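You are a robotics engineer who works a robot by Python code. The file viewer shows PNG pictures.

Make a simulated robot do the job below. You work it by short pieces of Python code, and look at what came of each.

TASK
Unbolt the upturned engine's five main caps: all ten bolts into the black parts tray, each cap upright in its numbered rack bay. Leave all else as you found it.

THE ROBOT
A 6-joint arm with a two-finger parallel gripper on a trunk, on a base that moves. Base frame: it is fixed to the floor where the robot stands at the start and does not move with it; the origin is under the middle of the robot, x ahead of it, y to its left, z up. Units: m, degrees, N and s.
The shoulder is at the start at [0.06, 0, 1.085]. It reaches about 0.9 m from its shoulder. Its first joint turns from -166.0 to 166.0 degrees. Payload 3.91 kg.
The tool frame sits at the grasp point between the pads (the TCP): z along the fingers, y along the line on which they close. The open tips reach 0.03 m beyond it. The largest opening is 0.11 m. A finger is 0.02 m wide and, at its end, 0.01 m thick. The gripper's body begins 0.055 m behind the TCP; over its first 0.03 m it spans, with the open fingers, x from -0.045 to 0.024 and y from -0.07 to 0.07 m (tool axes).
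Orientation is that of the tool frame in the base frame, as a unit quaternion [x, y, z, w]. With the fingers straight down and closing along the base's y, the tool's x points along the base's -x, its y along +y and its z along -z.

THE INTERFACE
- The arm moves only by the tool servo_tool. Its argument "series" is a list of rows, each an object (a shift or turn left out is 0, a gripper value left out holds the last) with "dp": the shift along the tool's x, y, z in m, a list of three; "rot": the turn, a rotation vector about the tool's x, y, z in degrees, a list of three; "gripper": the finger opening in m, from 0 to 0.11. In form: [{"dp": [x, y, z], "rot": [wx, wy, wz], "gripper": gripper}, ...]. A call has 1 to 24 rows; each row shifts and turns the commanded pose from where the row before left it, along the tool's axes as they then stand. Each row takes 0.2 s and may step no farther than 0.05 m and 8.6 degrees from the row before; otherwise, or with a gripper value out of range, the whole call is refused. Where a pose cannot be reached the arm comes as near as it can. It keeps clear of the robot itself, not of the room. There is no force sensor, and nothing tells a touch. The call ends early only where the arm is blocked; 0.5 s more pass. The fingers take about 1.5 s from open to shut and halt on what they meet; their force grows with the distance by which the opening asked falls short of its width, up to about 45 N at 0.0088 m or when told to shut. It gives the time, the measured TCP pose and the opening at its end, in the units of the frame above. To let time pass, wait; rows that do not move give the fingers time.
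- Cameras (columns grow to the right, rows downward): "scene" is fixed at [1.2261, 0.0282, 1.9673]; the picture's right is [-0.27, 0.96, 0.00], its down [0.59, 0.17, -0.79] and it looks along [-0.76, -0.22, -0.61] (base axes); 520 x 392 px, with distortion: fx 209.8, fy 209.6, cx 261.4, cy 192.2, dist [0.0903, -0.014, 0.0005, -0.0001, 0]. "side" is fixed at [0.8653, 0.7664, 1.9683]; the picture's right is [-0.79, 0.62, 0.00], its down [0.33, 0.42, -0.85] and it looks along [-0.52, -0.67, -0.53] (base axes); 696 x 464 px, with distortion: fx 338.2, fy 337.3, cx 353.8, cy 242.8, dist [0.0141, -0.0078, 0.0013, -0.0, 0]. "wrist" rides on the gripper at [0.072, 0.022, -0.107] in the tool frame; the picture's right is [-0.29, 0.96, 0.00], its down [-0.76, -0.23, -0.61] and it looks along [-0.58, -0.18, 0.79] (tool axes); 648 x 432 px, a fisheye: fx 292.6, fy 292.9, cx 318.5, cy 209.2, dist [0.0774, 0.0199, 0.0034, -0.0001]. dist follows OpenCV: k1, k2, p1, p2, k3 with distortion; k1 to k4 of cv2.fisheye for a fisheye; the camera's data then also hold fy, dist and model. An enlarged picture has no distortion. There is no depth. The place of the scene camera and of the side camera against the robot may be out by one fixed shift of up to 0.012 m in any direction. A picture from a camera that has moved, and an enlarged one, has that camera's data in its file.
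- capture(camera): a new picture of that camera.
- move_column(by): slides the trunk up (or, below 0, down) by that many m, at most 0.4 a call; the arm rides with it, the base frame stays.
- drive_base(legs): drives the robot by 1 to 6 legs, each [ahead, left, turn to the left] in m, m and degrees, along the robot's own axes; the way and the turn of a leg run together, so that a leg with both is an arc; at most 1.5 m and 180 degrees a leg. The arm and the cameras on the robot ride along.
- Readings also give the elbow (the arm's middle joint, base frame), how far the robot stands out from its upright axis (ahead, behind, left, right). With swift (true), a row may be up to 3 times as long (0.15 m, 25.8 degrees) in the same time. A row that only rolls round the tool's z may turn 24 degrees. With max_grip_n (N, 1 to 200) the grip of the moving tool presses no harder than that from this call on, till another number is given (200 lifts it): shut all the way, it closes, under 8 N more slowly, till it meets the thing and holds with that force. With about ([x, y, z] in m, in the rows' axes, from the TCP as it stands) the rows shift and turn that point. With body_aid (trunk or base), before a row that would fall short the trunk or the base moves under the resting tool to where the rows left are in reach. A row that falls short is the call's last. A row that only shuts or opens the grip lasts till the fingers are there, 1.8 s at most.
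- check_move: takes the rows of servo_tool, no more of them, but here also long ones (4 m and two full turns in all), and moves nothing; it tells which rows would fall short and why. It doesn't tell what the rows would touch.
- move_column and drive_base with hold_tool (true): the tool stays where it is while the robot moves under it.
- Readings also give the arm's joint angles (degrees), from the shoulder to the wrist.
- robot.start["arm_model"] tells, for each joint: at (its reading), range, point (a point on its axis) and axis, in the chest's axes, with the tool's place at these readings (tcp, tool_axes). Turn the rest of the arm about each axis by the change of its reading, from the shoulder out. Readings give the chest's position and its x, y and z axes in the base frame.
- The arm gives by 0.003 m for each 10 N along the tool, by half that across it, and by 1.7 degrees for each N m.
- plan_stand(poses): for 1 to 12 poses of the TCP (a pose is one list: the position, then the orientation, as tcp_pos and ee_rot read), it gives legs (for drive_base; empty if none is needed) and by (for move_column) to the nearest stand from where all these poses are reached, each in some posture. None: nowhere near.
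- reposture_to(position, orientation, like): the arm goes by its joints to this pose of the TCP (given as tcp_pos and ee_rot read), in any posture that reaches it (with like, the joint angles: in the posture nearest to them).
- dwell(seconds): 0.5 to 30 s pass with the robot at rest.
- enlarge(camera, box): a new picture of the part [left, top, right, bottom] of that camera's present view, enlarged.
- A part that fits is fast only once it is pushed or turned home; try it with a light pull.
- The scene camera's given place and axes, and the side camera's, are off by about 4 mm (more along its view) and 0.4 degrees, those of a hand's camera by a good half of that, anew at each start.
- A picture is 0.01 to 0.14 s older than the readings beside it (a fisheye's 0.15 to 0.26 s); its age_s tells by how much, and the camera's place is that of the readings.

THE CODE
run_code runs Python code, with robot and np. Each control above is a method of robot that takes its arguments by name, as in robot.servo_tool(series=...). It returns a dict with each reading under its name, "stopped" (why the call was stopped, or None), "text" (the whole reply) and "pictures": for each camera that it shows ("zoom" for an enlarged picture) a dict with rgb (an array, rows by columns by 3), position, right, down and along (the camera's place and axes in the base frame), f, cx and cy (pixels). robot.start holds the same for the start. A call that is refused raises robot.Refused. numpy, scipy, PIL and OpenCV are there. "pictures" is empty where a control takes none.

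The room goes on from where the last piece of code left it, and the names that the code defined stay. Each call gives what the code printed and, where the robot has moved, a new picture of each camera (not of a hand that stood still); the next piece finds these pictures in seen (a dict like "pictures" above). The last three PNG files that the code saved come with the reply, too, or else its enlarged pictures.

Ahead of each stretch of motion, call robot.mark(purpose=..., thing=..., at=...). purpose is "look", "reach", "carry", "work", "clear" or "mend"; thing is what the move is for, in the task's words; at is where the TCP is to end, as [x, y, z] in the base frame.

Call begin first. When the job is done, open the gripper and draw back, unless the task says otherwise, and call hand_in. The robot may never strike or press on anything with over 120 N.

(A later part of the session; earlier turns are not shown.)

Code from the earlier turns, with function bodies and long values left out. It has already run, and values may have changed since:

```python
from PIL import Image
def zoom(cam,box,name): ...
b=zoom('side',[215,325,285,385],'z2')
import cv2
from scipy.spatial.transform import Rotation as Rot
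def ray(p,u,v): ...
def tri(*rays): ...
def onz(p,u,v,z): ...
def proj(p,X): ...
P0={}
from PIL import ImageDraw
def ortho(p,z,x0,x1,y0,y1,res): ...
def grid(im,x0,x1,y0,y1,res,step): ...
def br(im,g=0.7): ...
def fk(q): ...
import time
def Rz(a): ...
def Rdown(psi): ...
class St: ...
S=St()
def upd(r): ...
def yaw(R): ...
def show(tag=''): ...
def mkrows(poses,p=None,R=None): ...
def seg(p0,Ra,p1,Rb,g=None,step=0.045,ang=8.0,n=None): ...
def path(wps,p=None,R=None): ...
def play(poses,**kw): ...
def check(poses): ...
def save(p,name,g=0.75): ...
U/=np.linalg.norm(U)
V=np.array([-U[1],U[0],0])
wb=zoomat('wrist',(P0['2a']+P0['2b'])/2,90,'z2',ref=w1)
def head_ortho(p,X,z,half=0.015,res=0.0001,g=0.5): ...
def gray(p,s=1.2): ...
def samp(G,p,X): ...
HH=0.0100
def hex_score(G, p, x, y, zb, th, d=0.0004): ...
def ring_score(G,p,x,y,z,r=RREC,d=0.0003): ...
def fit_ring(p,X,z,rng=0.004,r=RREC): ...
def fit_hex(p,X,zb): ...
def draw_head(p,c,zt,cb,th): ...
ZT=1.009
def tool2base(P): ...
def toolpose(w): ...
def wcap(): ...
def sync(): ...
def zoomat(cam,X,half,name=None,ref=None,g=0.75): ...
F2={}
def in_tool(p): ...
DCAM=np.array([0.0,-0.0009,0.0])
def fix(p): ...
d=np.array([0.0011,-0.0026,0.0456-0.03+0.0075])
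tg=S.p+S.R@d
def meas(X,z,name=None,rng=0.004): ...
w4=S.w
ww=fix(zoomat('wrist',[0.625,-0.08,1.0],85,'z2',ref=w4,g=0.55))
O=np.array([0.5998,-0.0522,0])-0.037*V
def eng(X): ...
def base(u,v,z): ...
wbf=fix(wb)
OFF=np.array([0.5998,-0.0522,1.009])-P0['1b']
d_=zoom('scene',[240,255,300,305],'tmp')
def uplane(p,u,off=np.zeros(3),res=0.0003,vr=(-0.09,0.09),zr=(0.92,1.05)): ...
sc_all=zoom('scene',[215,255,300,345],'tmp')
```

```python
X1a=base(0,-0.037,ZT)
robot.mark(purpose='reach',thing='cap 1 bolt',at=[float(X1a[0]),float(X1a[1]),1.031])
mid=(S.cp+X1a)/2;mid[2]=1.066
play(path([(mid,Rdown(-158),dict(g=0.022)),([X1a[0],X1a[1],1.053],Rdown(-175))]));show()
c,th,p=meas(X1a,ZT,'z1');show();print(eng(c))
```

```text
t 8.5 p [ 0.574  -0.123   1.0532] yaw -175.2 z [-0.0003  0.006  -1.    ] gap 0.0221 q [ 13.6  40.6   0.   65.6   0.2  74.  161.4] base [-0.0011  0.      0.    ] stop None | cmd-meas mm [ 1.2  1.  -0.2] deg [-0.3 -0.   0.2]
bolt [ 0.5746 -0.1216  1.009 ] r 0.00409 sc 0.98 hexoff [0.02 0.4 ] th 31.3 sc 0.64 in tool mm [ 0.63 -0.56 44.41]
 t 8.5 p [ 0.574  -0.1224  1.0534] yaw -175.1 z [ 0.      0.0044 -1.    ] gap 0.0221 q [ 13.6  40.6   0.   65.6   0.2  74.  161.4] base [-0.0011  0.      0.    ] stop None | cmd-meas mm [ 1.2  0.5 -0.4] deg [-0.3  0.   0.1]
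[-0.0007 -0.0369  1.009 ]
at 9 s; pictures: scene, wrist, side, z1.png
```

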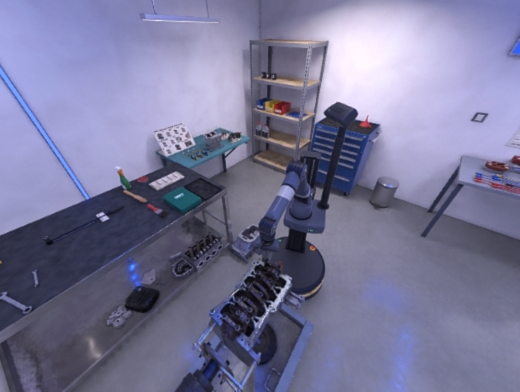

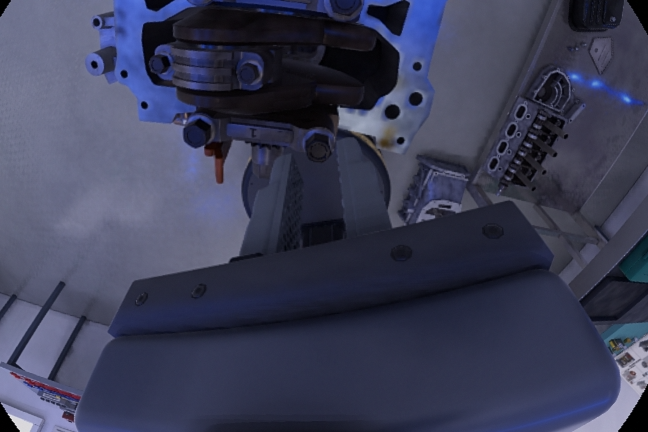

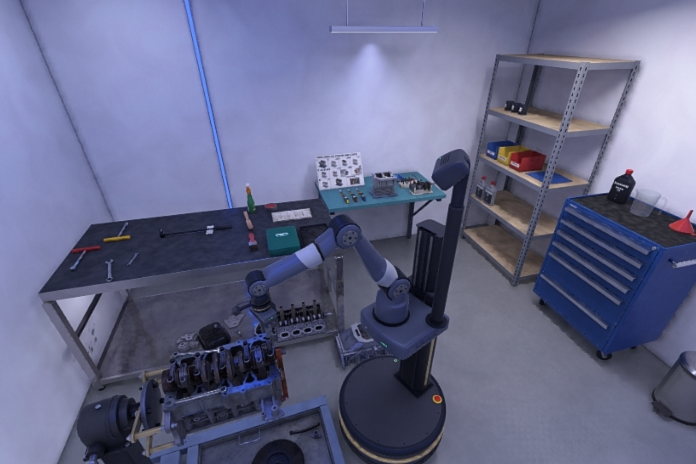

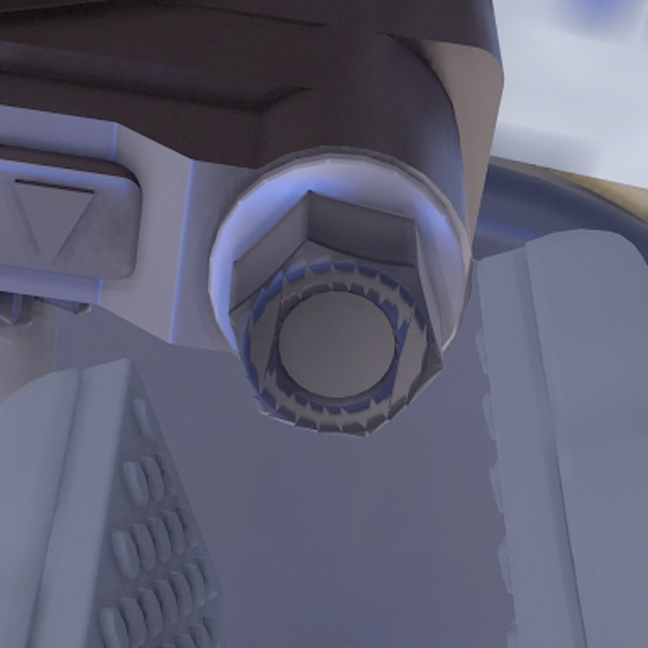

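```python
t=S.R.T@(c-S.p)
tg=S.cp+S.cR@np.array([t[0],t[1],t[2]-0.03+0.0075])
play(path([(tg,Rdown(-176),dict(n=3))]));show()
c,th,p=meas(c,ZT,'z1');show();print(eng(c))
_=zoomat('side',S.p-[0,0,0.025]-OFF,15,'z2',g=0.6)
_=zoomat('scene',S.p-[0,0,0.025]-OFF,15,'z3',g=0.6)
```

```text
t 9.6 p [ 0.5754 -0.1225  1.0314] yaw -176.0 z [-0.0041  0.0039 -1.    ] gap 0.0221 q [ 13.5  42.    0.   67.1   0.1  71.1 162.5] base [-0.0011  0.      0.    ] stop None | cmd-meas mm [ 0.4  1.1 -0.3] deg [-0.2 -0.2 -0. ]
bolt [ 0.5743 -0.1216  1.009 ] r 0.00434 sc 0.70 hexoff [0.73 1.24] th 31.7 sc 0.58 in tool mm [ 0.43 -1.04 22.49]
 t 9.6 p [ 0.5741 -0.1228  1.0315] yaw -176.0 z [-0.0029  0.0021 -1.    ] gap 0.0221 q [ 13.5  42.    0.   67.1   0.1  71.1 162.5] base [-0.0011  0.      0.    ] stop None | cmd-meas mm [ 1.7  1.4 -0.4] deg [-0.1 -0.2 -0. ]
[-0.0009 -0.037   1.009 ]
at 10 s; pictures: scene, wrist, side, z1.png, z2.png, z3.png
```

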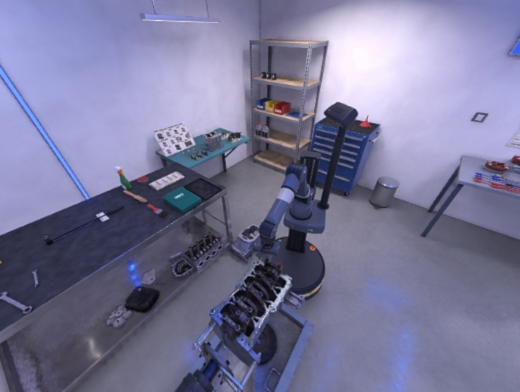

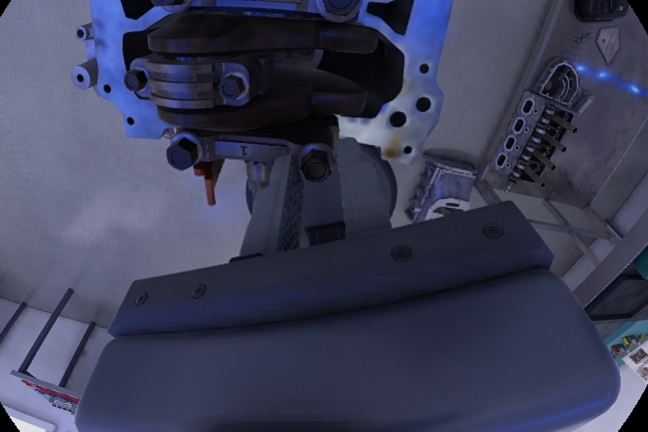

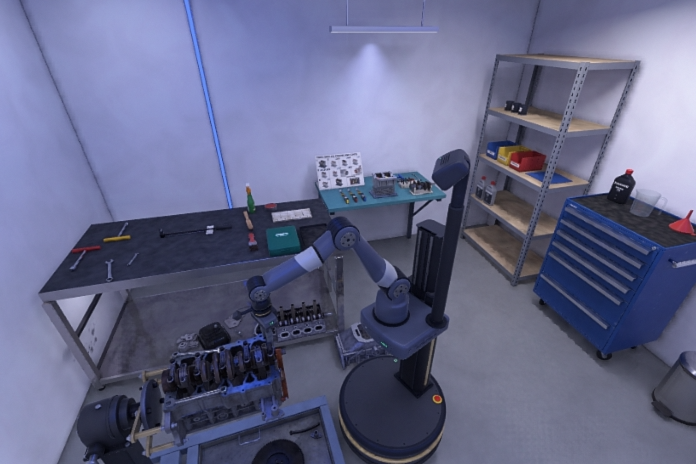

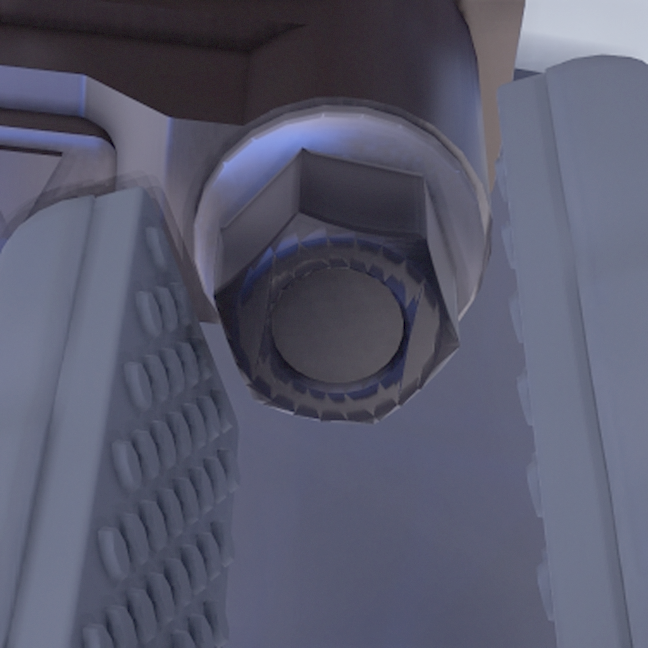

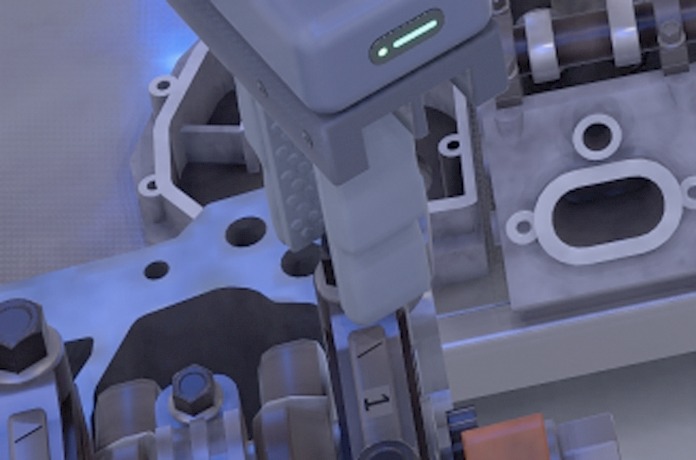

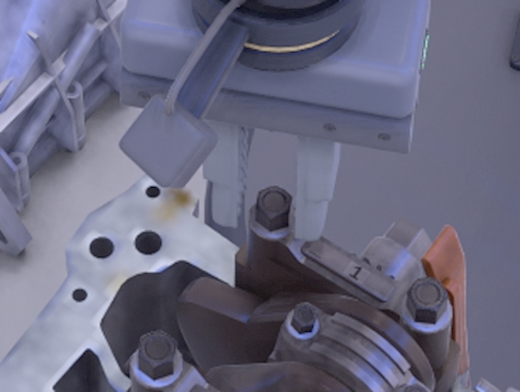

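```python
robot.mark(purpose='work',thing='cap 1 bolt',at=[float(x) for x in S.cp])
p0=S.cp+S.cR@np.array([0.0003,-0.0008,0])
play([(p0,S.cR,None),(p0,S.cR,0.0)]);show()
c,th,p=meas(c,ZT,'z1')
play(path([(S.cp,Rdown(-131),dict(n=4))]));show()
c2,th,p=meas(c,ZT,'z2');show()
```

```text
t 10.3 p [ 0.5755 -0.1207  1.0318] yaw -176.0 z [-0.0061  0.0038 -1.    ] gap 0.0127 q [ 13.3  42.1   0.   67.    0.2  71.2 162.6] base [-0.0011  0.      0.    ] stop None | cmd-meas mm [ 0.5  0.1 -0.7] deg [-0.2 -0.4 -0. ]
bolt [ 0.5745 -0.1206  1.009 ] r 0.00410 sc 0.90 hexoff [0.32 1.09] th 36.1 sc 0.50 in tool mm [-0.1  -0.12 22.85]
 t 11.5 p [ 0.5754 -0.1206  1.0319] yaw -130.8 z [-0.0043  0.0046 -1.    ] gap 0.0127 q [ 13.3  42.    0.   67.1   0.2  71.1 117.5] base [-0.0011  0.      0.    ] stop None | cmd-meas mm [ 0.6  0.  -0.8] deg [-0.3 -0.2 -0.2]
bolt [ 0.5726 -0.1215  1.009 ] r 0.00425 sc 0.71 hexoff [0.1 1.2] th 9.0 sc 0.48 in tool mm [-1.18 -0.13 23.06]
 t 11.5 p [ 0.5735 -0.1208  1.0321] yaw -130.7 z [-0.0015  0.0043 -1.    ] gap 0.0127 q [ 13.3  42.    0.   67.1   0.2  71.1 117.5] base [-0.0011  0.      0.    ] stop None | cmd-meas mm [ 2.5  0.2 -1. ] deg [-0.2 -0.1 -0.3]
at 11 s; pictures: scene, wrist, side, z1.png, z2.png
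```

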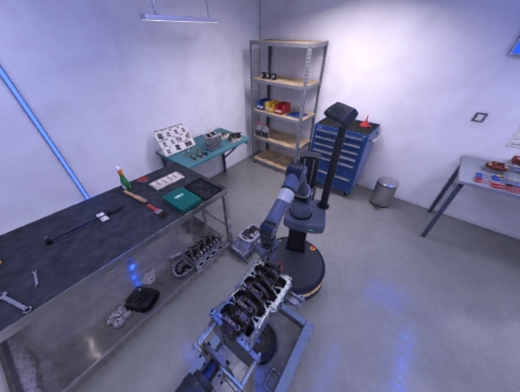

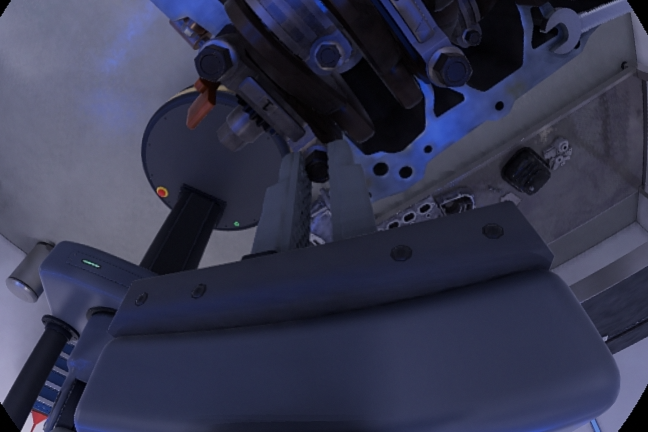

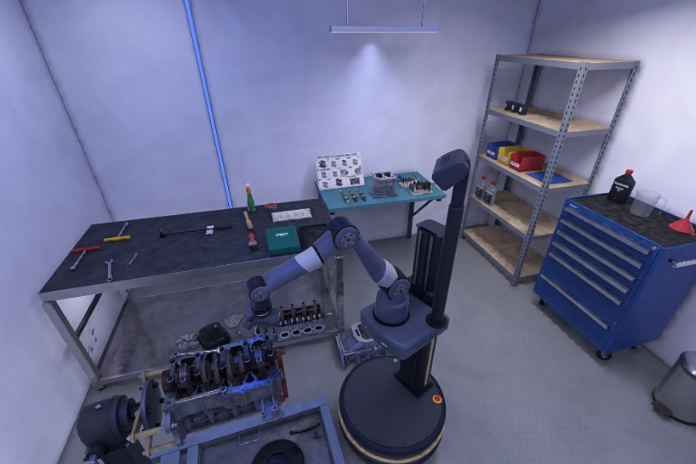

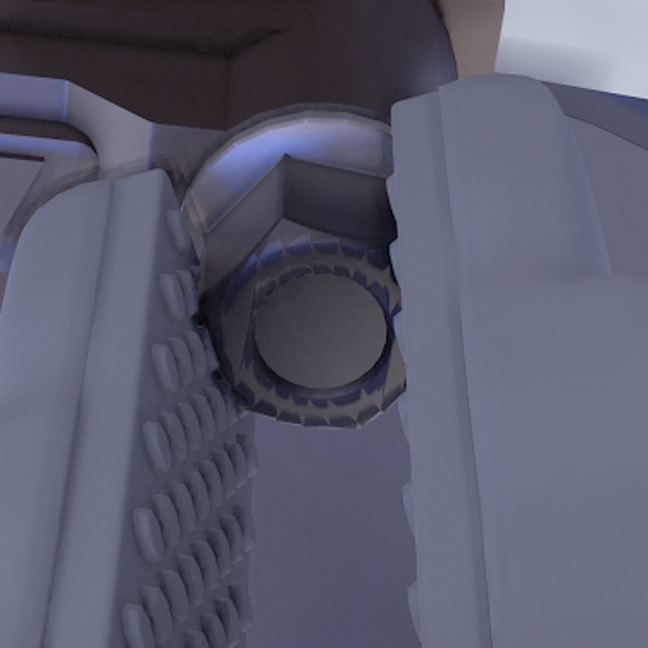

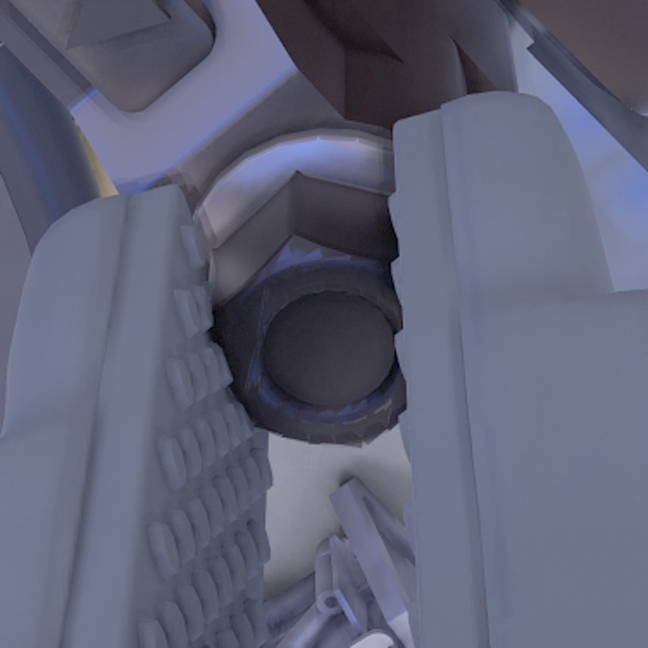

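```python
def roll_rows(deg,n=None,dz=0.0):
    n=n or int(np.ceil(abs(deg)/23.9))
    return [{'dp':[0,0,-dz/n],'rot':[0,0,-deg/n]} for k in range(n)]
def raw(rows,**kw):
    r=upd(robot.servo_tool(series=rows,**kw))
    for w in rows:
        S.cp=S.cp+S.cR@np.array(w.get('dp',[0,0,0]),float);S.cR=S.cR@Rot.from_rotvec(w.get('rot',[0,0,0]),degrees=True).as_matrix()
    if r['stopped']: print('STOPPED',r['text'])
    return r
try:
    raw(roll_rows(285,dz=0.0015))
except robot.Refused as e:
    print('refused',e)
    raw([{'dp':[0,0,-0.001]}]+roll_rows(285))
show()
c2,th,p=meas(c,ZT+0.001,'z1');show()
_=zoomat('side',S.p-[0,0,0.025]-OFF,15,'z2',g=0.6)
_=zoomat('scene',S.p-[0,0,0.025]-OFF,15,'z3',g=0.6)
```

```text
t 14.3 p [ 0.5751 -0.1203  1.0332] yaw 154.5 z [-0.0015  0.0024 -1.    ] gap 0.0127 q [  13.3   41.9    0.    67.     0.2   71.1 -167.9] base [-0.0011  0.      0.    ] stop None | cmd-meas mm [ 0.9 -0.3 -0.6] deg [-0.1 -0.1 -0.5]
bolt [ 0.5736 -0.121   1.01  ] r 0.00426 sc 0.73 hexoff [1.26 0.16] th 54.2 sc 0.43 in tool mm [-0.41  0.07 21.24]
 t 14.3 p [ 0.574  -0.1212  1.0312] yaw 154.5 z [-0.001   0.0027 -1.    ] gap 0.0127 q [  13.3   41.9    0.    67.     0.2   71.1 -167.9] base [-0.0011  0.      0.    ] stop None | cmd-meas mm [2.  0.6 1.3] deg [-0.2 -0.1 -0.5]
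at 14 s; pictures: scene, wrist, side, z1.png, z2.png, z3.png
```

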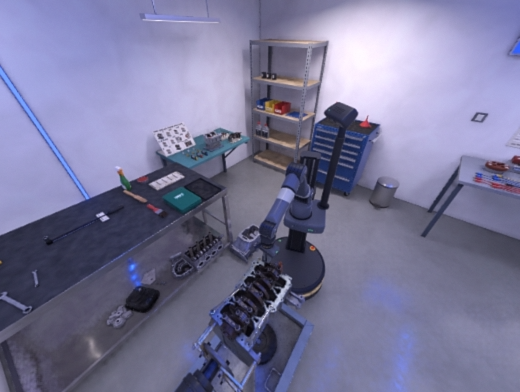

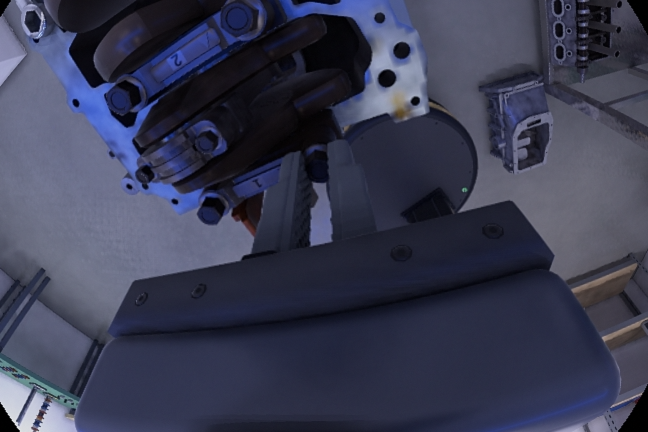

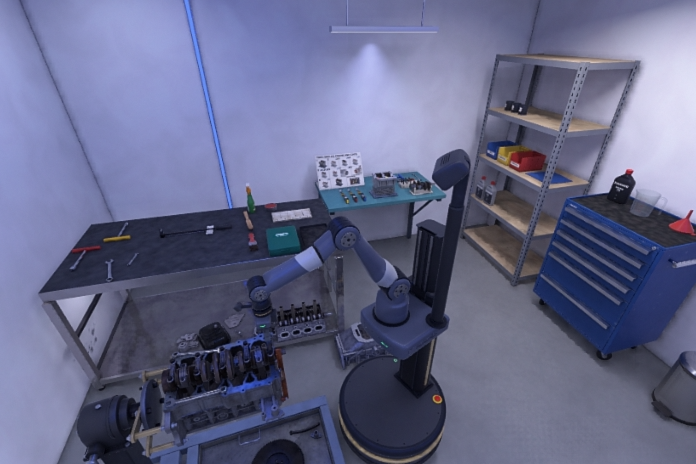

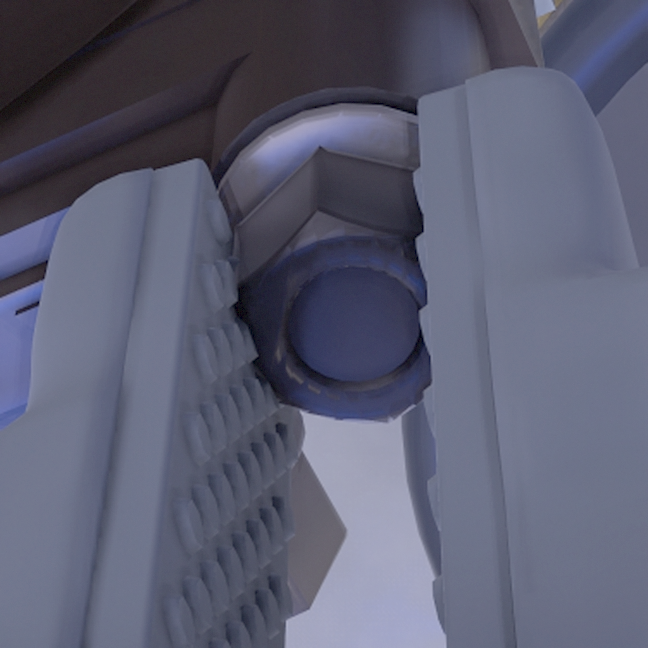

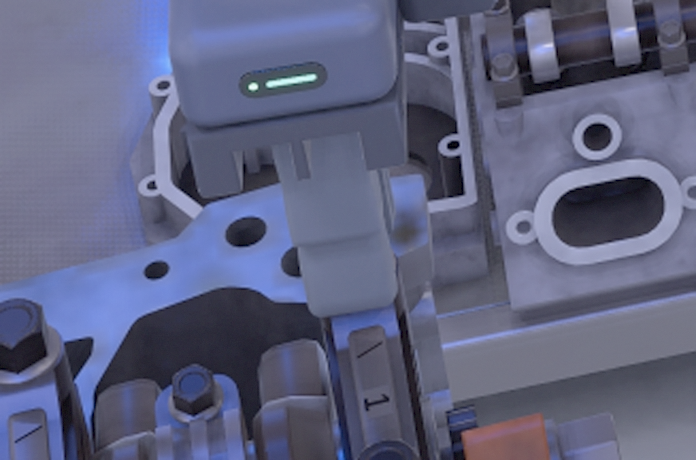

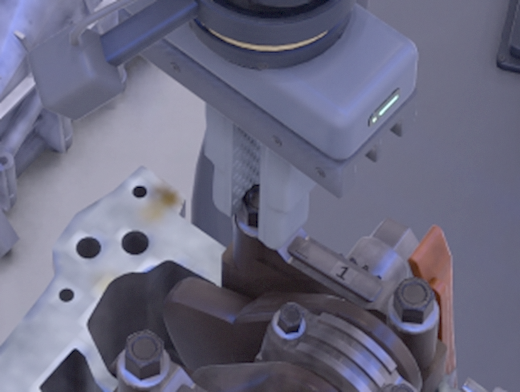

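```python
wA=wcap();pA=zoomat('wrist',S.p-[0,0,0.03],60,'z1',ref=wA,g=0.55)
raw([{'dp':[0,0,-0.002]},{'dp':[0,0,-0.002]}]);show()
wB=wcap();show();pB=zoomat('wrist',S.p-[0,0,0.03],60,'z2',ref=wB,g=0.55)
```

```text
t 14.8 p [ 0.5751 -0.1203  1.0332] yaw 154.2 z [-0.0035  0.0028 -1.    ] gap 0.0127 q [  13.3   41.8    0.    67.1    0.1   71.2 -167.6] base [-0.0011  0.      0.    ] stop None | cmd-meas mm [ 0.9 -0.3  3.4] deg [-0.2 -0.2 -0.2]
 t 14.8 p [ 0.574  -0.1212  1.0313] yaw 154.3 z [-0.0022  0.0021 -1.    ] gap 0.0127 q [  13.3   41.8    0.    67.1    0.1   71.2 -167.6] base [-0.0011  0.      0.    ] stop None | cmd-meas mm [2.  0.7 5.3] deg [-0.1 -0.1 -0.3]
at 15 s; pictures: scene, wrist, side, z1.png, z2.png
```

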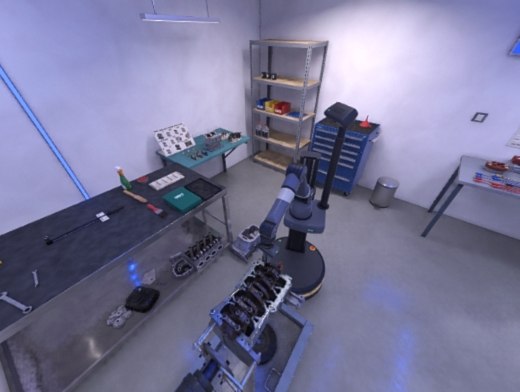

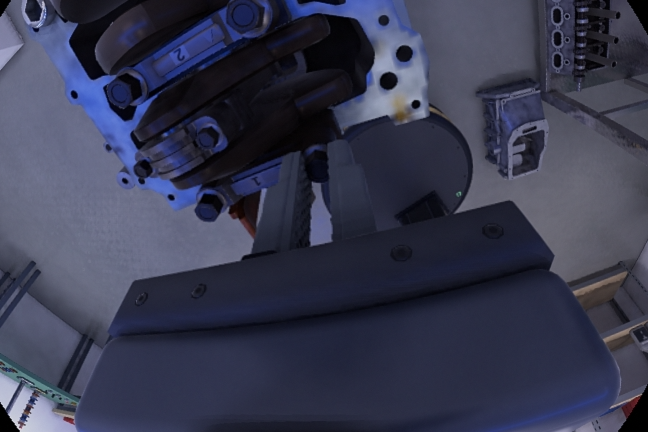

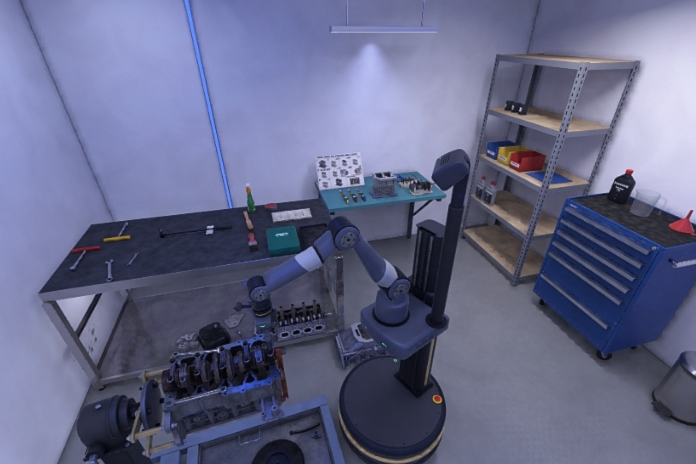

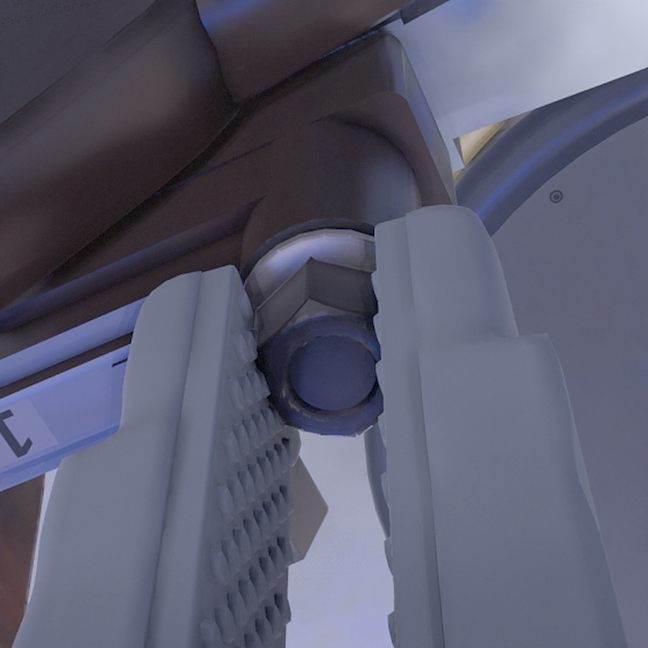

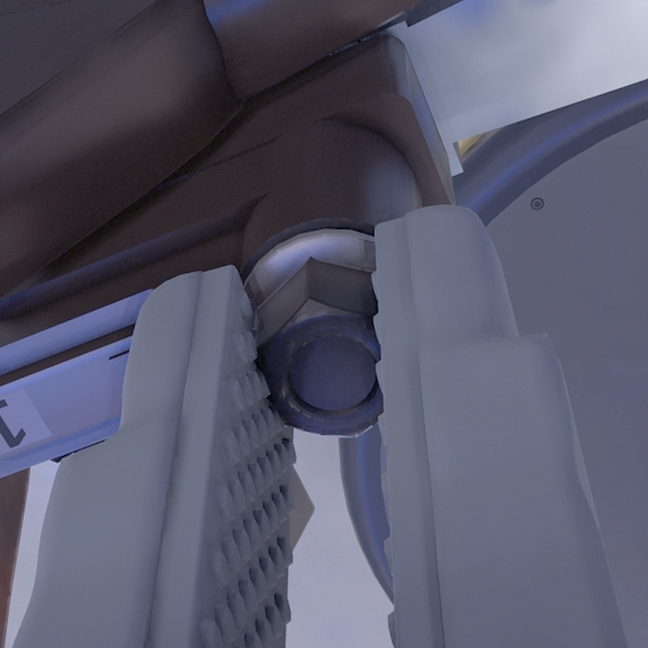

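```python
def wcap(wait=0.35):
    time.sleep(wait)
    w=robot.capture(camera='wrist')['pictures']['wrist'];S.p,S.R=toolpose(w);S.w=w;return w
raw([{'dp':[0,0,0.004]},{'gripper':0.021}]+roll_rows(-300)+[{'gripper':0.0}]);show('regrip')
z0=S.p[2]
rows=roll_rows(100,dz=0.0044)
raw(rows);show('430')
if S.p[2]-z0<0.003:
    raw(roll_rows(100,dz=0.0004));show('530')
if S.p[2]-z0<0.0033:
    raw(roll_rows(100,dz=0.0004));show('630')
wB=wcap();show();pB=zoomat('wrist',S.p-[0,0,0.03],60,'z2',ref=wB,g=0.55)
```

```text
regrip t 18.9 p [ 0.5753 -0.1201  1.0329] yaw -146.0 z [ 0.0021  0.0069 -1.    ] gap 0.0127 q [ 13.4  41.8   0.   67.2   0.5  71.  132.5] base [-0.0011  0.      0.    ] stop None | cmd-meas mm [ 0.7 -0.5 -0.3] deg [-0.4  0.1  0. ]
430 t 20.3 p [ 0.5747 -0.12    1.0334] yaw -46.1 z [-0.004  0.006 -1.   ] gap 0.0127 q [13.3 41.9  0.  67.   0.3 71.5 32.6] base [-0.0011  0.      0.    ] stop None | cmd-meas mm [ 1.3 -0.6  3.6] deg [-0.3 -0.2  0.1]
530 t 21.7 p [ 0.5752 -0.1205  1.0329] yaw 54.3 z [-0.0072  0.0008 -1.    ] gap 0.0127 q [ 13.3  41.9   0.   66.9   0.   71.5 -67.5] base [-0.0011  0.      0.    ] stop None | cmd-meas mm [ 0.8 -0.1  4.5] deg [-0.  -0.4 -0.3]
630 t 23.1 p [ 0.5757 -0.1204  1.0333] yaw 154.2 z [ 0.0004  0.0019 -1.    ] gap 0.0127 q [  13.3   41.7    0.    67.1    0.2   71.2 -167.6] base [-0.0011  0.      0.    ] stop None | cmd-meas mm [ 0.3 -0.2  4.5] deg [-0.1  0.  -0.2]
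 t 23.1 p [ 0.5749 -0.1207  1.0331] yaw 154.1 z [-0.0001  0.0026 -1.    ] gap 0.0127 q [  13.3   41.7    0.    67.1    0.2   71.2 -167.6] base [-0.0011  0.      0.    ] stop None | cmd-meas mm [1.2 0.1 4.7] deg [-0.1 -0.  -0.1]
at 23 s; pictures: scene, wrist, side, z2.png
```

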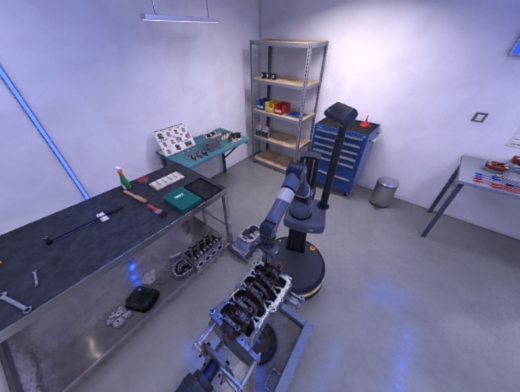

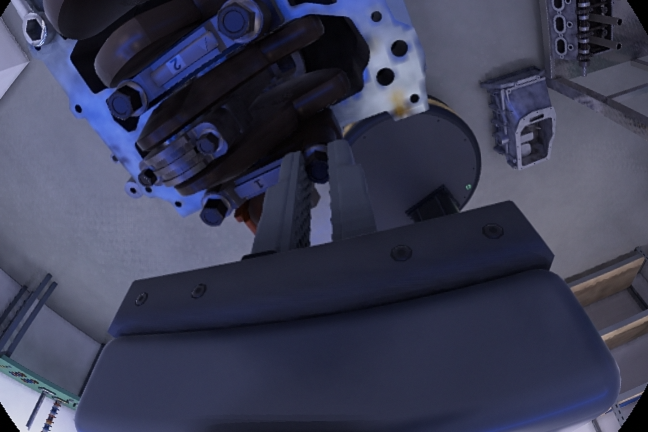

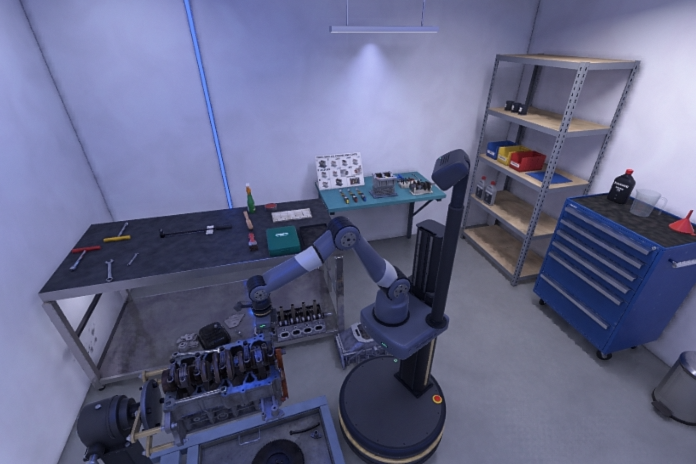

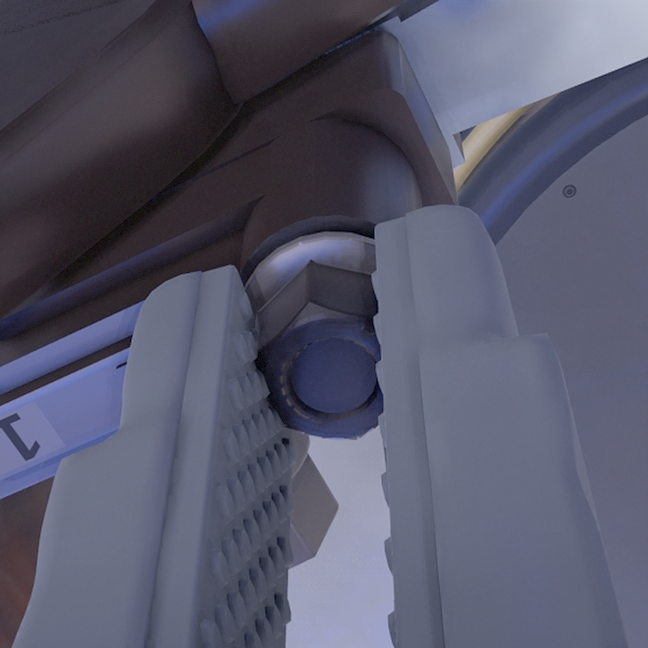

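```python
total=630;zg=1.0335
for k in range(3):
    raw([{'dp':[0,0,S.cp[2]-zg],'gripper':0.021},{'gripper':0.021}]+roll_rows(-300)+[{'gripper':0.0}]);z0=S.p[2];g0=S.gap
    raw(roll_rows(300,dz=0.0052)+[{}]);total+=300
    show('%d z0 %.4f g0 %.4f'%(total,z0,g0))
    if S.cp[2]-S.p[2]<0.0018: print('free?');break
    zg+=0.001
wB=wcap(0);show();pB=zoomat('wrist',S.p-[0,0,0.03],60,'z2',ref=wB,g=0.55)
_=zoomat('scene',S.p-[0,0,0.025]-OFF,15,'z3',g=0.6)
```

```text
930 z0 1.0332 g0 0.0127 t 30.1 p [ 0.575  -0.1208  1.0358] yaw 154.5 z [-0.0078  0.0018 -1.    ] gap 0.0127 q [  13.2   41.8    0.    66.7    0.1   71.9 -167.7] base [-0.0011  0.      0.    ] stop None | cmd-meas mm [1.  0.2 2.9] deg [-0.1 -0.4 -0.5]
1230 z0 1.0355 g0 0.0127 t 37.1 p [ 0.5754 -0.1202  1.0366] yaw 153.9 z [-0.0034  0.0029 -1.    ] gap 0.0127 q [  13.3   41.6    0.    66.9    0.2   71.7 -167.3] base [-0.0011  0.      0.    ] stop None | cmd-meas mm [ 0.6 -0.4  3.1] deg [-0.2 -0.2  0.1]
1530 z0 1.0366 g0 0.0128 t 44.1 p [ 0.5753 -0.1212  1.0381] yaw 154.6 z [-0.0074  0.0037 -1.    ] gap 0.0127 q [  13.3   41.7    0.    66.5    0.2   72.3 -167.9] base [-0.0011  0.      0.    ] stop None | cmd-meas mm [0.7 0.6 2.6] deg [-0.2 -0.4 -0.6]
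 t 44.1 p [ 0.5744 -0.1206  1.0375] yaw 154.6 z [-0.0084  0.0048 -1.    ] gap 0.0127 q [  13.3   41.7    0.    66.5    0.2   72.3 -167.9] base [-0.0011  0.      0.    ] stop None | cmd-meas mm [1.6 0.  3.2] deg [-0.3 -0.5 -0.6]
at 44 s; pictures: scene, wrist, side, z2.png, z3.png
```

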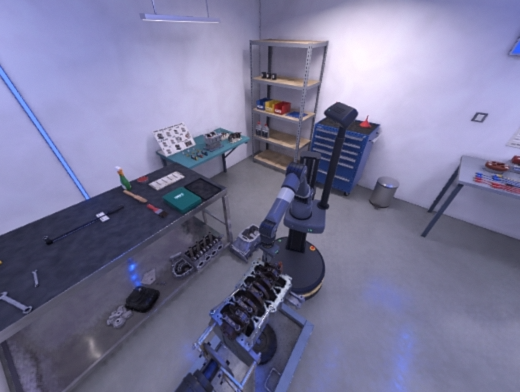

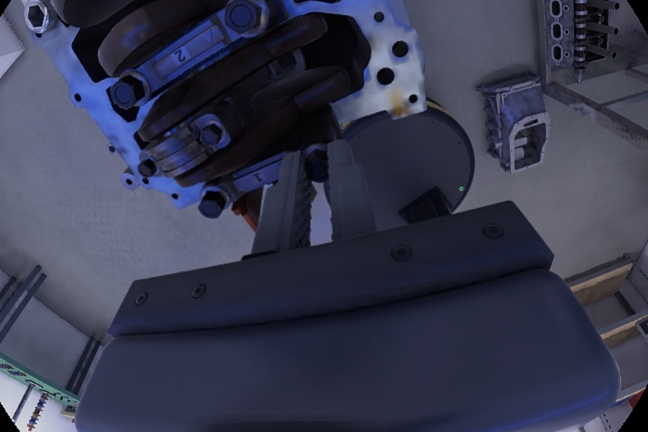

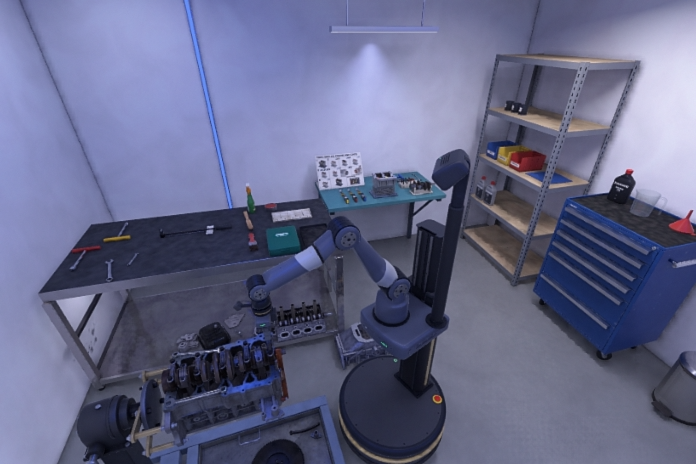

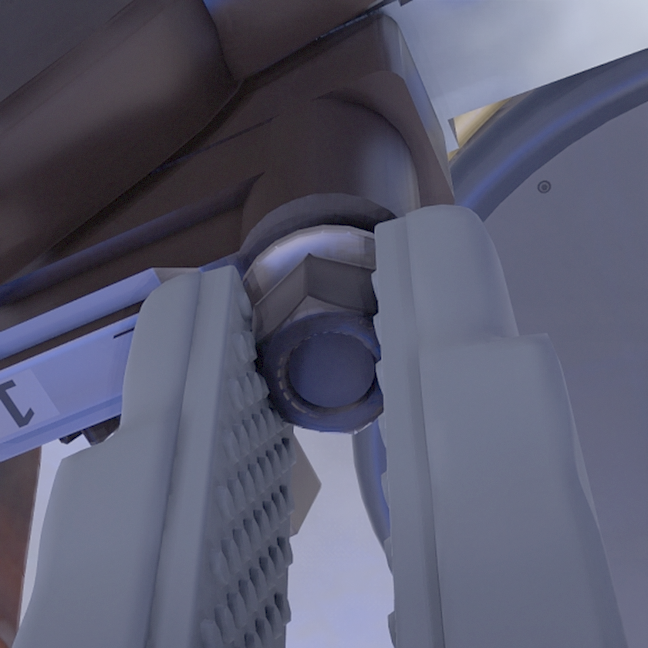

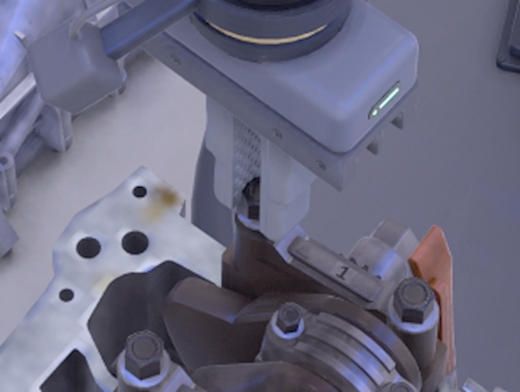

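```python
for k in range(4):
    zg=1.0315+total/360*0.0015
    raw([{'dp':[0,0,S.cp[2]-zg],'gripper':0.021},{'gripper':0.021}]+roll_rows(-300)+[{'gripper':0.0}]);z0=S.p[2];g0=S.gap
    raw(roll_rows(300,dz=0.0057)+[{}]);total+=300
    show('%d z0 %.4f g0 %.4f'%(total,z0,g0))
    if S.cp[2]-S.p[2]<0.0018: print('free?');break
wB=wcap(0);show();pB=zoomat('wrist',S.p-[0,0,0.03],60,'z2',ref=wB,g=0.55)
_=zoomat('scene',S.p-[0,0,0.025]-OFF,15,'z3',g=0.6)
```

```text
1830 z0 1.0378 g0 0.0127 t 51.3 p [ 0.5757 -0.1216  1.0386] yaw 154.1 z [-0.003   0.0048 -1.    ] gap 0.0127 q [  13.3   41.4    0.    66.5    0.2   72.3 -167.6] base [-0.0011  0.      0.    ] stop None | cmd-meas mm [0.3 1.  5. ] deg [-0.3 -0.2 -0.1]
2130 z0 1.0395 g0 0.0127 t 58.2 p [ 0.5753 -0.1214  1.0399] yaw 154.1 z [-0.0015  0.0024 -1.    ] gap 0.0127 q [  13.3   41.3    0.    66.6    0.1   72.2 -167.5] base [-0.0011  0.      0.    ] stop None | cmd-meas mm [0.7 0.8 4.9] deg [-0.1 -0.1 -0.1]
2430 z0 1.0398 g0 0.0127 t 65.2 p [ 0.5749 -0.1208  1.0423] yaw 154.5 z [-0.0065  0.0076 -0.9999] gap 0.0127 q [  13.4   41.5    0.    66.2    0.2   72.7 -167.9] base [-0.0011  0.      0.    ] stop None | cmd-meas mm [1.1 0.2 3.8] deg [-0.4 -0.4 -0.5]
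2730 z0 1.0420 g0 0.0146 t 72.2 p [ 0.5754 -0.1205  1.0442] yaw 153.8 z [-0.0039  0.0009 -1.    ] gap 0.0131 q [  13.2   41.2    0.    66.5   -0.1   72.4 -167.1] base [-0.0011  0.      0.    ] stop None | cmd-meas mm [ 0.6 -0.1  3.1] deg [-0.1 -0.2  0.2]
 t 72.2 p [ 0.5751 -0.1207  1.042 ] yaw 154.0 z [-0.0016 -0.0035 -1.    ] gap 0.0131 q [  13.2   41.2    0.    66.5   -0.1   72.4 -167.1] base [-0.0011  0.      0.    ] stop None | cmd-meas mm [0.9 0.2 5.3] deg [ 0.2 -0.1  0. ]
at 72 s; pictures: scene, wrist, side, z2.png, z3.png
```

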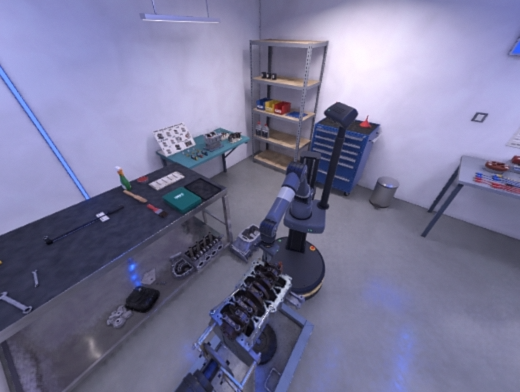

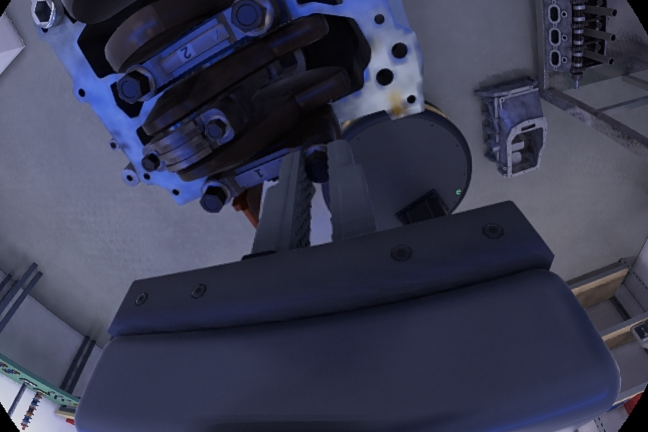

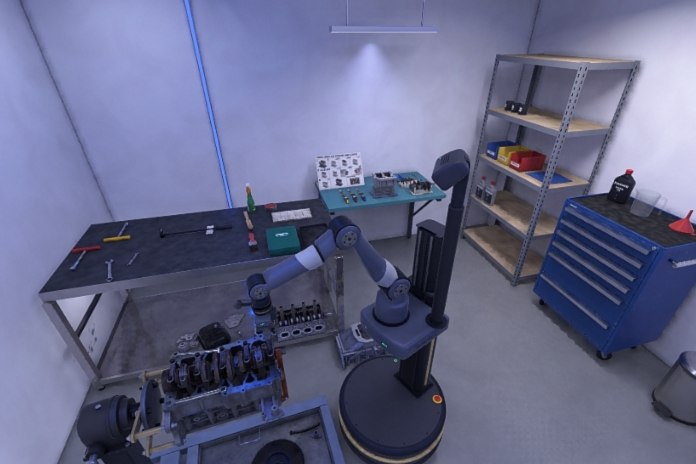

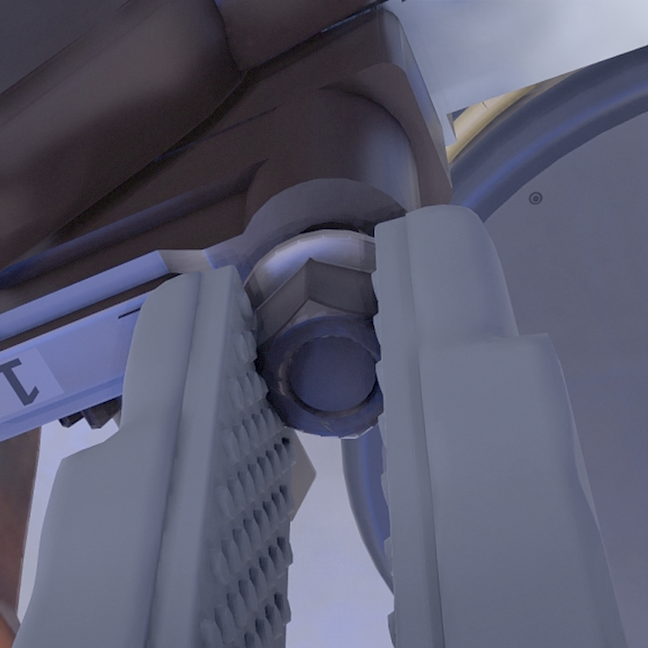

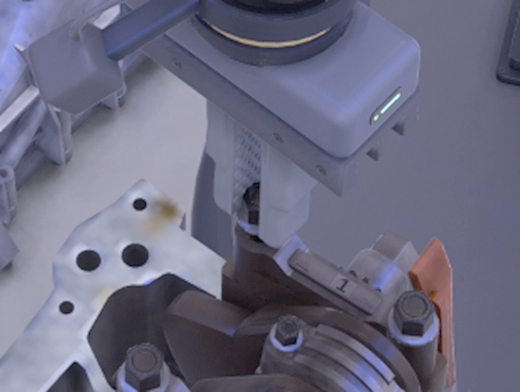

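```python
for k in range(4):
    zg=1.0315+total/360*0.0015
    raw([{'dp':[0,0,S.cp[2]-zg],'gripper':0.022},{'gripper':0.022}]+roll_rows(-300)+[{'gripper':0.0}]);z0=S.p[2];g0=S.gap
    raw(roll_rows(300,dz=0.0062)+[{}]);total+=300
    za=S.p[2];wcap(0);zz=(za+S.p[2])/2
    show('%d z0 %.4f g0 %.4f lag %.4f'%(total,z0,g0,S.cp[2]-zz))
    if S.cp[2]-zz<0.0022: print('free?');break
wB=wcap(0);show();pB=zoomat('wrist',S.p-[0,0,0.03],60,'z2',ref=wB,g=0.55)
_=zoomat('scene',S.p-[0,0,0.025]-OFF,15,'z3',g=0.6)
```

```text
3030 z0 1.0443 g0 0.0131 lag 0.0053 t 79.2 p [ 0.5737 -0.1199  1.0439] yaw 154.3 z [-0.0043  0.0065 -1.    ] gap 0.0131 q [  13.3   41.2    0.    66.2    0.2   72.9 -167.7] base [-0.0011  0.      0.    ] stop None | cmd-meas mm [ 2.3 -0.6  5.2] deg [-0.4 -0.2 -0.3]
3330 z0 1.0437 g0 0.0132 lag 0.0057 t 86.1 p [ 0.5744 -0.1206  1.0446] yaw 154.2 z [-0.0029 -0.0016 -1.    ] gap 0.0131 q [  13.2   41.     0.    66.3   -0.1   72.8 -167.4] base [-0.0011  0.      0.    ] stop None | cmd-meas mm [1.7 0.  5.7] deg [ 0.1 -0.2 -0.2]
3630 z0 1.0445 g0 0.0132 lag 0.0052 t 93.0 p [ 0.5759 -0.121   1.0465] yaw 154.4 z [-0.0006 -0.0038 -1.    ] gap 0.0131 q [  13.2   40.9    0.    66.2   -0.1   73.  -167.4] base [-0.0011  0.      0.    ] stop None | cmd-meas mm [0.1 0.5 5.1] deg [ 0.2 -0.  -0.4]
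3930 z0 1.0462 g0 0.0132 lag 0.0049 t 100.0 p [ 0.5741 -0.1207  1.0478] yaw 154.1 z [-0.003   0.0034 -1.    ] gap 0.0131 q [  13.3   40.8    0.    66.1    0.2   73.3 -167.4] base [-0.0011  0.      0.    ] stop None | cmd-meas mm [1.9 0.1 5. ] deg [-0.2 -0.2 -0.1]
 t 100.0 p [ 0.5741 -0.1207  1.0478] yaw 154.1 z [-0.003   0.0034 -1.    ] gap 0.0131 q [  13.3   40.8    0.    66.1    0.2   73.3 -167.4] base [-0.0011  0.      0.    ] stop None | cmd-meas mm [1.9 0.1 5. ] deg [-0.2 -0.2 -0.1]
at 100 s; pictures: scene, wrist, side, z2.png, z3.png
```

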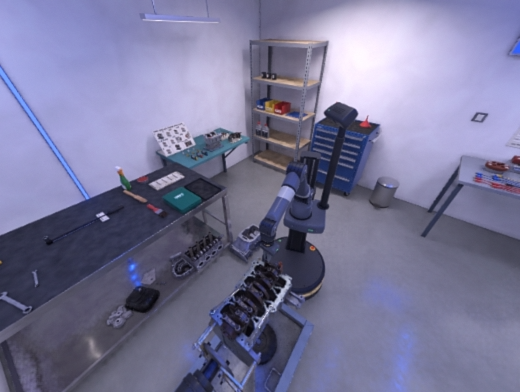

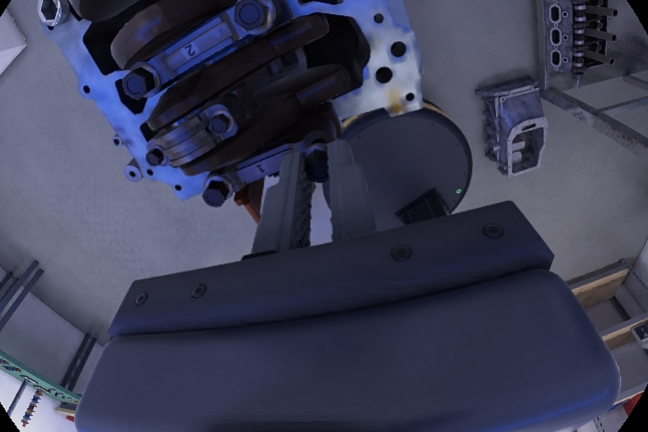

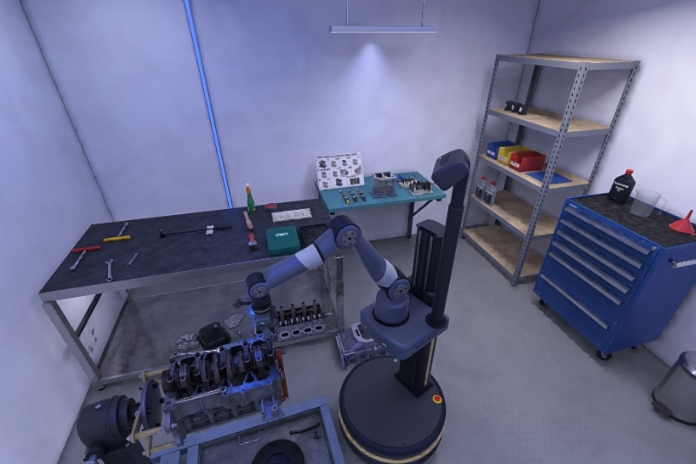

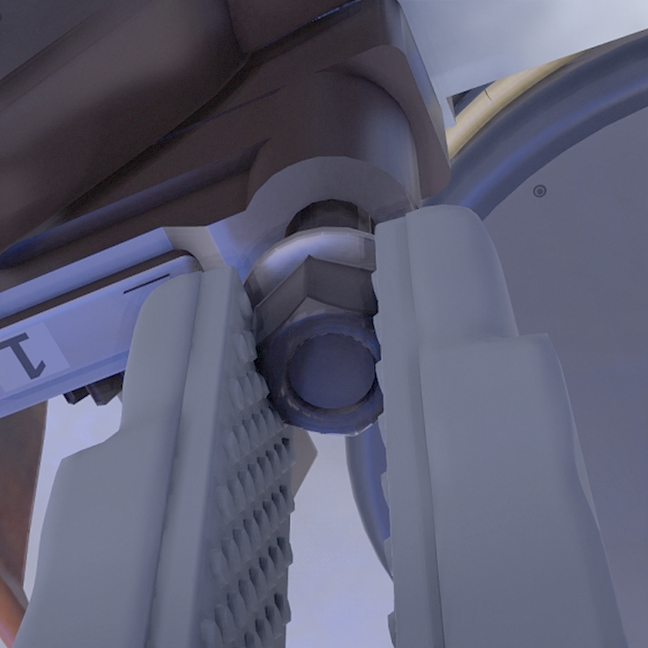

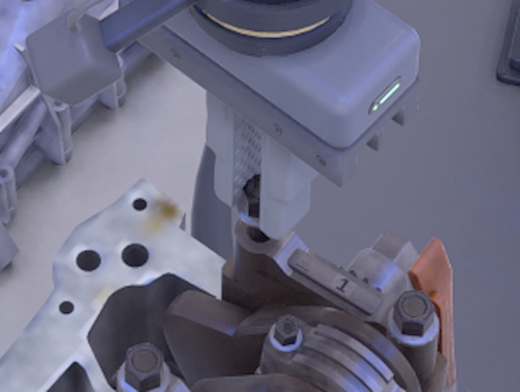

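```python
for k in range(4):
    zg=1.0315+total/360*0.0015
    raw([{'dp':[0,0,S.cp[2]-zg],'gripper':0.022},{'gripper':0.022}]+roll_rows(-300)+[{'gripper':0.0}]);z0=S.p[2];g0=S.gap
    raw(roll_rows(300,dz=0.0062)+[{}]);total+=300
    za=S.p[2];wcap(0);zz=(za+S.p[2])/2
    show('%d z0 %.4f g0 %.4f lag %.4f'%(total,z0,g0,S.cp[2]-zz))
    if S.cp[2]-zz<0.0025: print('free?');break
wB=wcap(0);show();pB=zoomat('wrist',S.p-[0,0,0.03],60,'z2',ref=wB,g=0.55)
_=zoomat('scene',S.p-[0,0,0.025]-OFF,15,'z3',g=0.6)
```

```text
4230 z0 1.0480 g0 0.0132 lag 0.0051 t 107.0 p [ 0.5751 -0.1206  1.0485] yaw 154.4 z [-0.0034 -0.0008 -1.    ] gap 0.0131 q [  13.3   40.8    0.    65.8    0.    73.6 -167.6] base [-0.0011  0.      0.    ] stop None | cmd-meas mm [1.  0.  5.6] deg [ 0.  -0.2 -0.4]
4530 z0 1.0492 g0 0.0131 lag 0.0003 t 113.9 p [ 0.5755 -0.1211  1.0547] yaw 154.0 z [-0.0025  0.0051 -1.    ] gap 0.0131 q [  13.4   40.6    0.    65.1    0.2   74.5 -167.4] base [-0.0011  0.      0.    ] stop None | cmd-meas mm [0.5 0.6 0.6] deg [-0.3 -0.1  0. ]
free?
 t 113.9 p [ 0.5755 -0.1211  1.0547] yaw 154.0 z [-0.0025  0.0051 -1.    ] gap 0.0131 q [  13.4   40.6    0.    65.1    0.2   74.5 -167.4] base [-0.0011  0.      0.    ] stop None | cmd-meas mm [0.5 0.6 0.6] deg [-0.3 -0.1  0. ]
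at 114 s; pictures: scene, wrist, side, z2.png, z3.png
```

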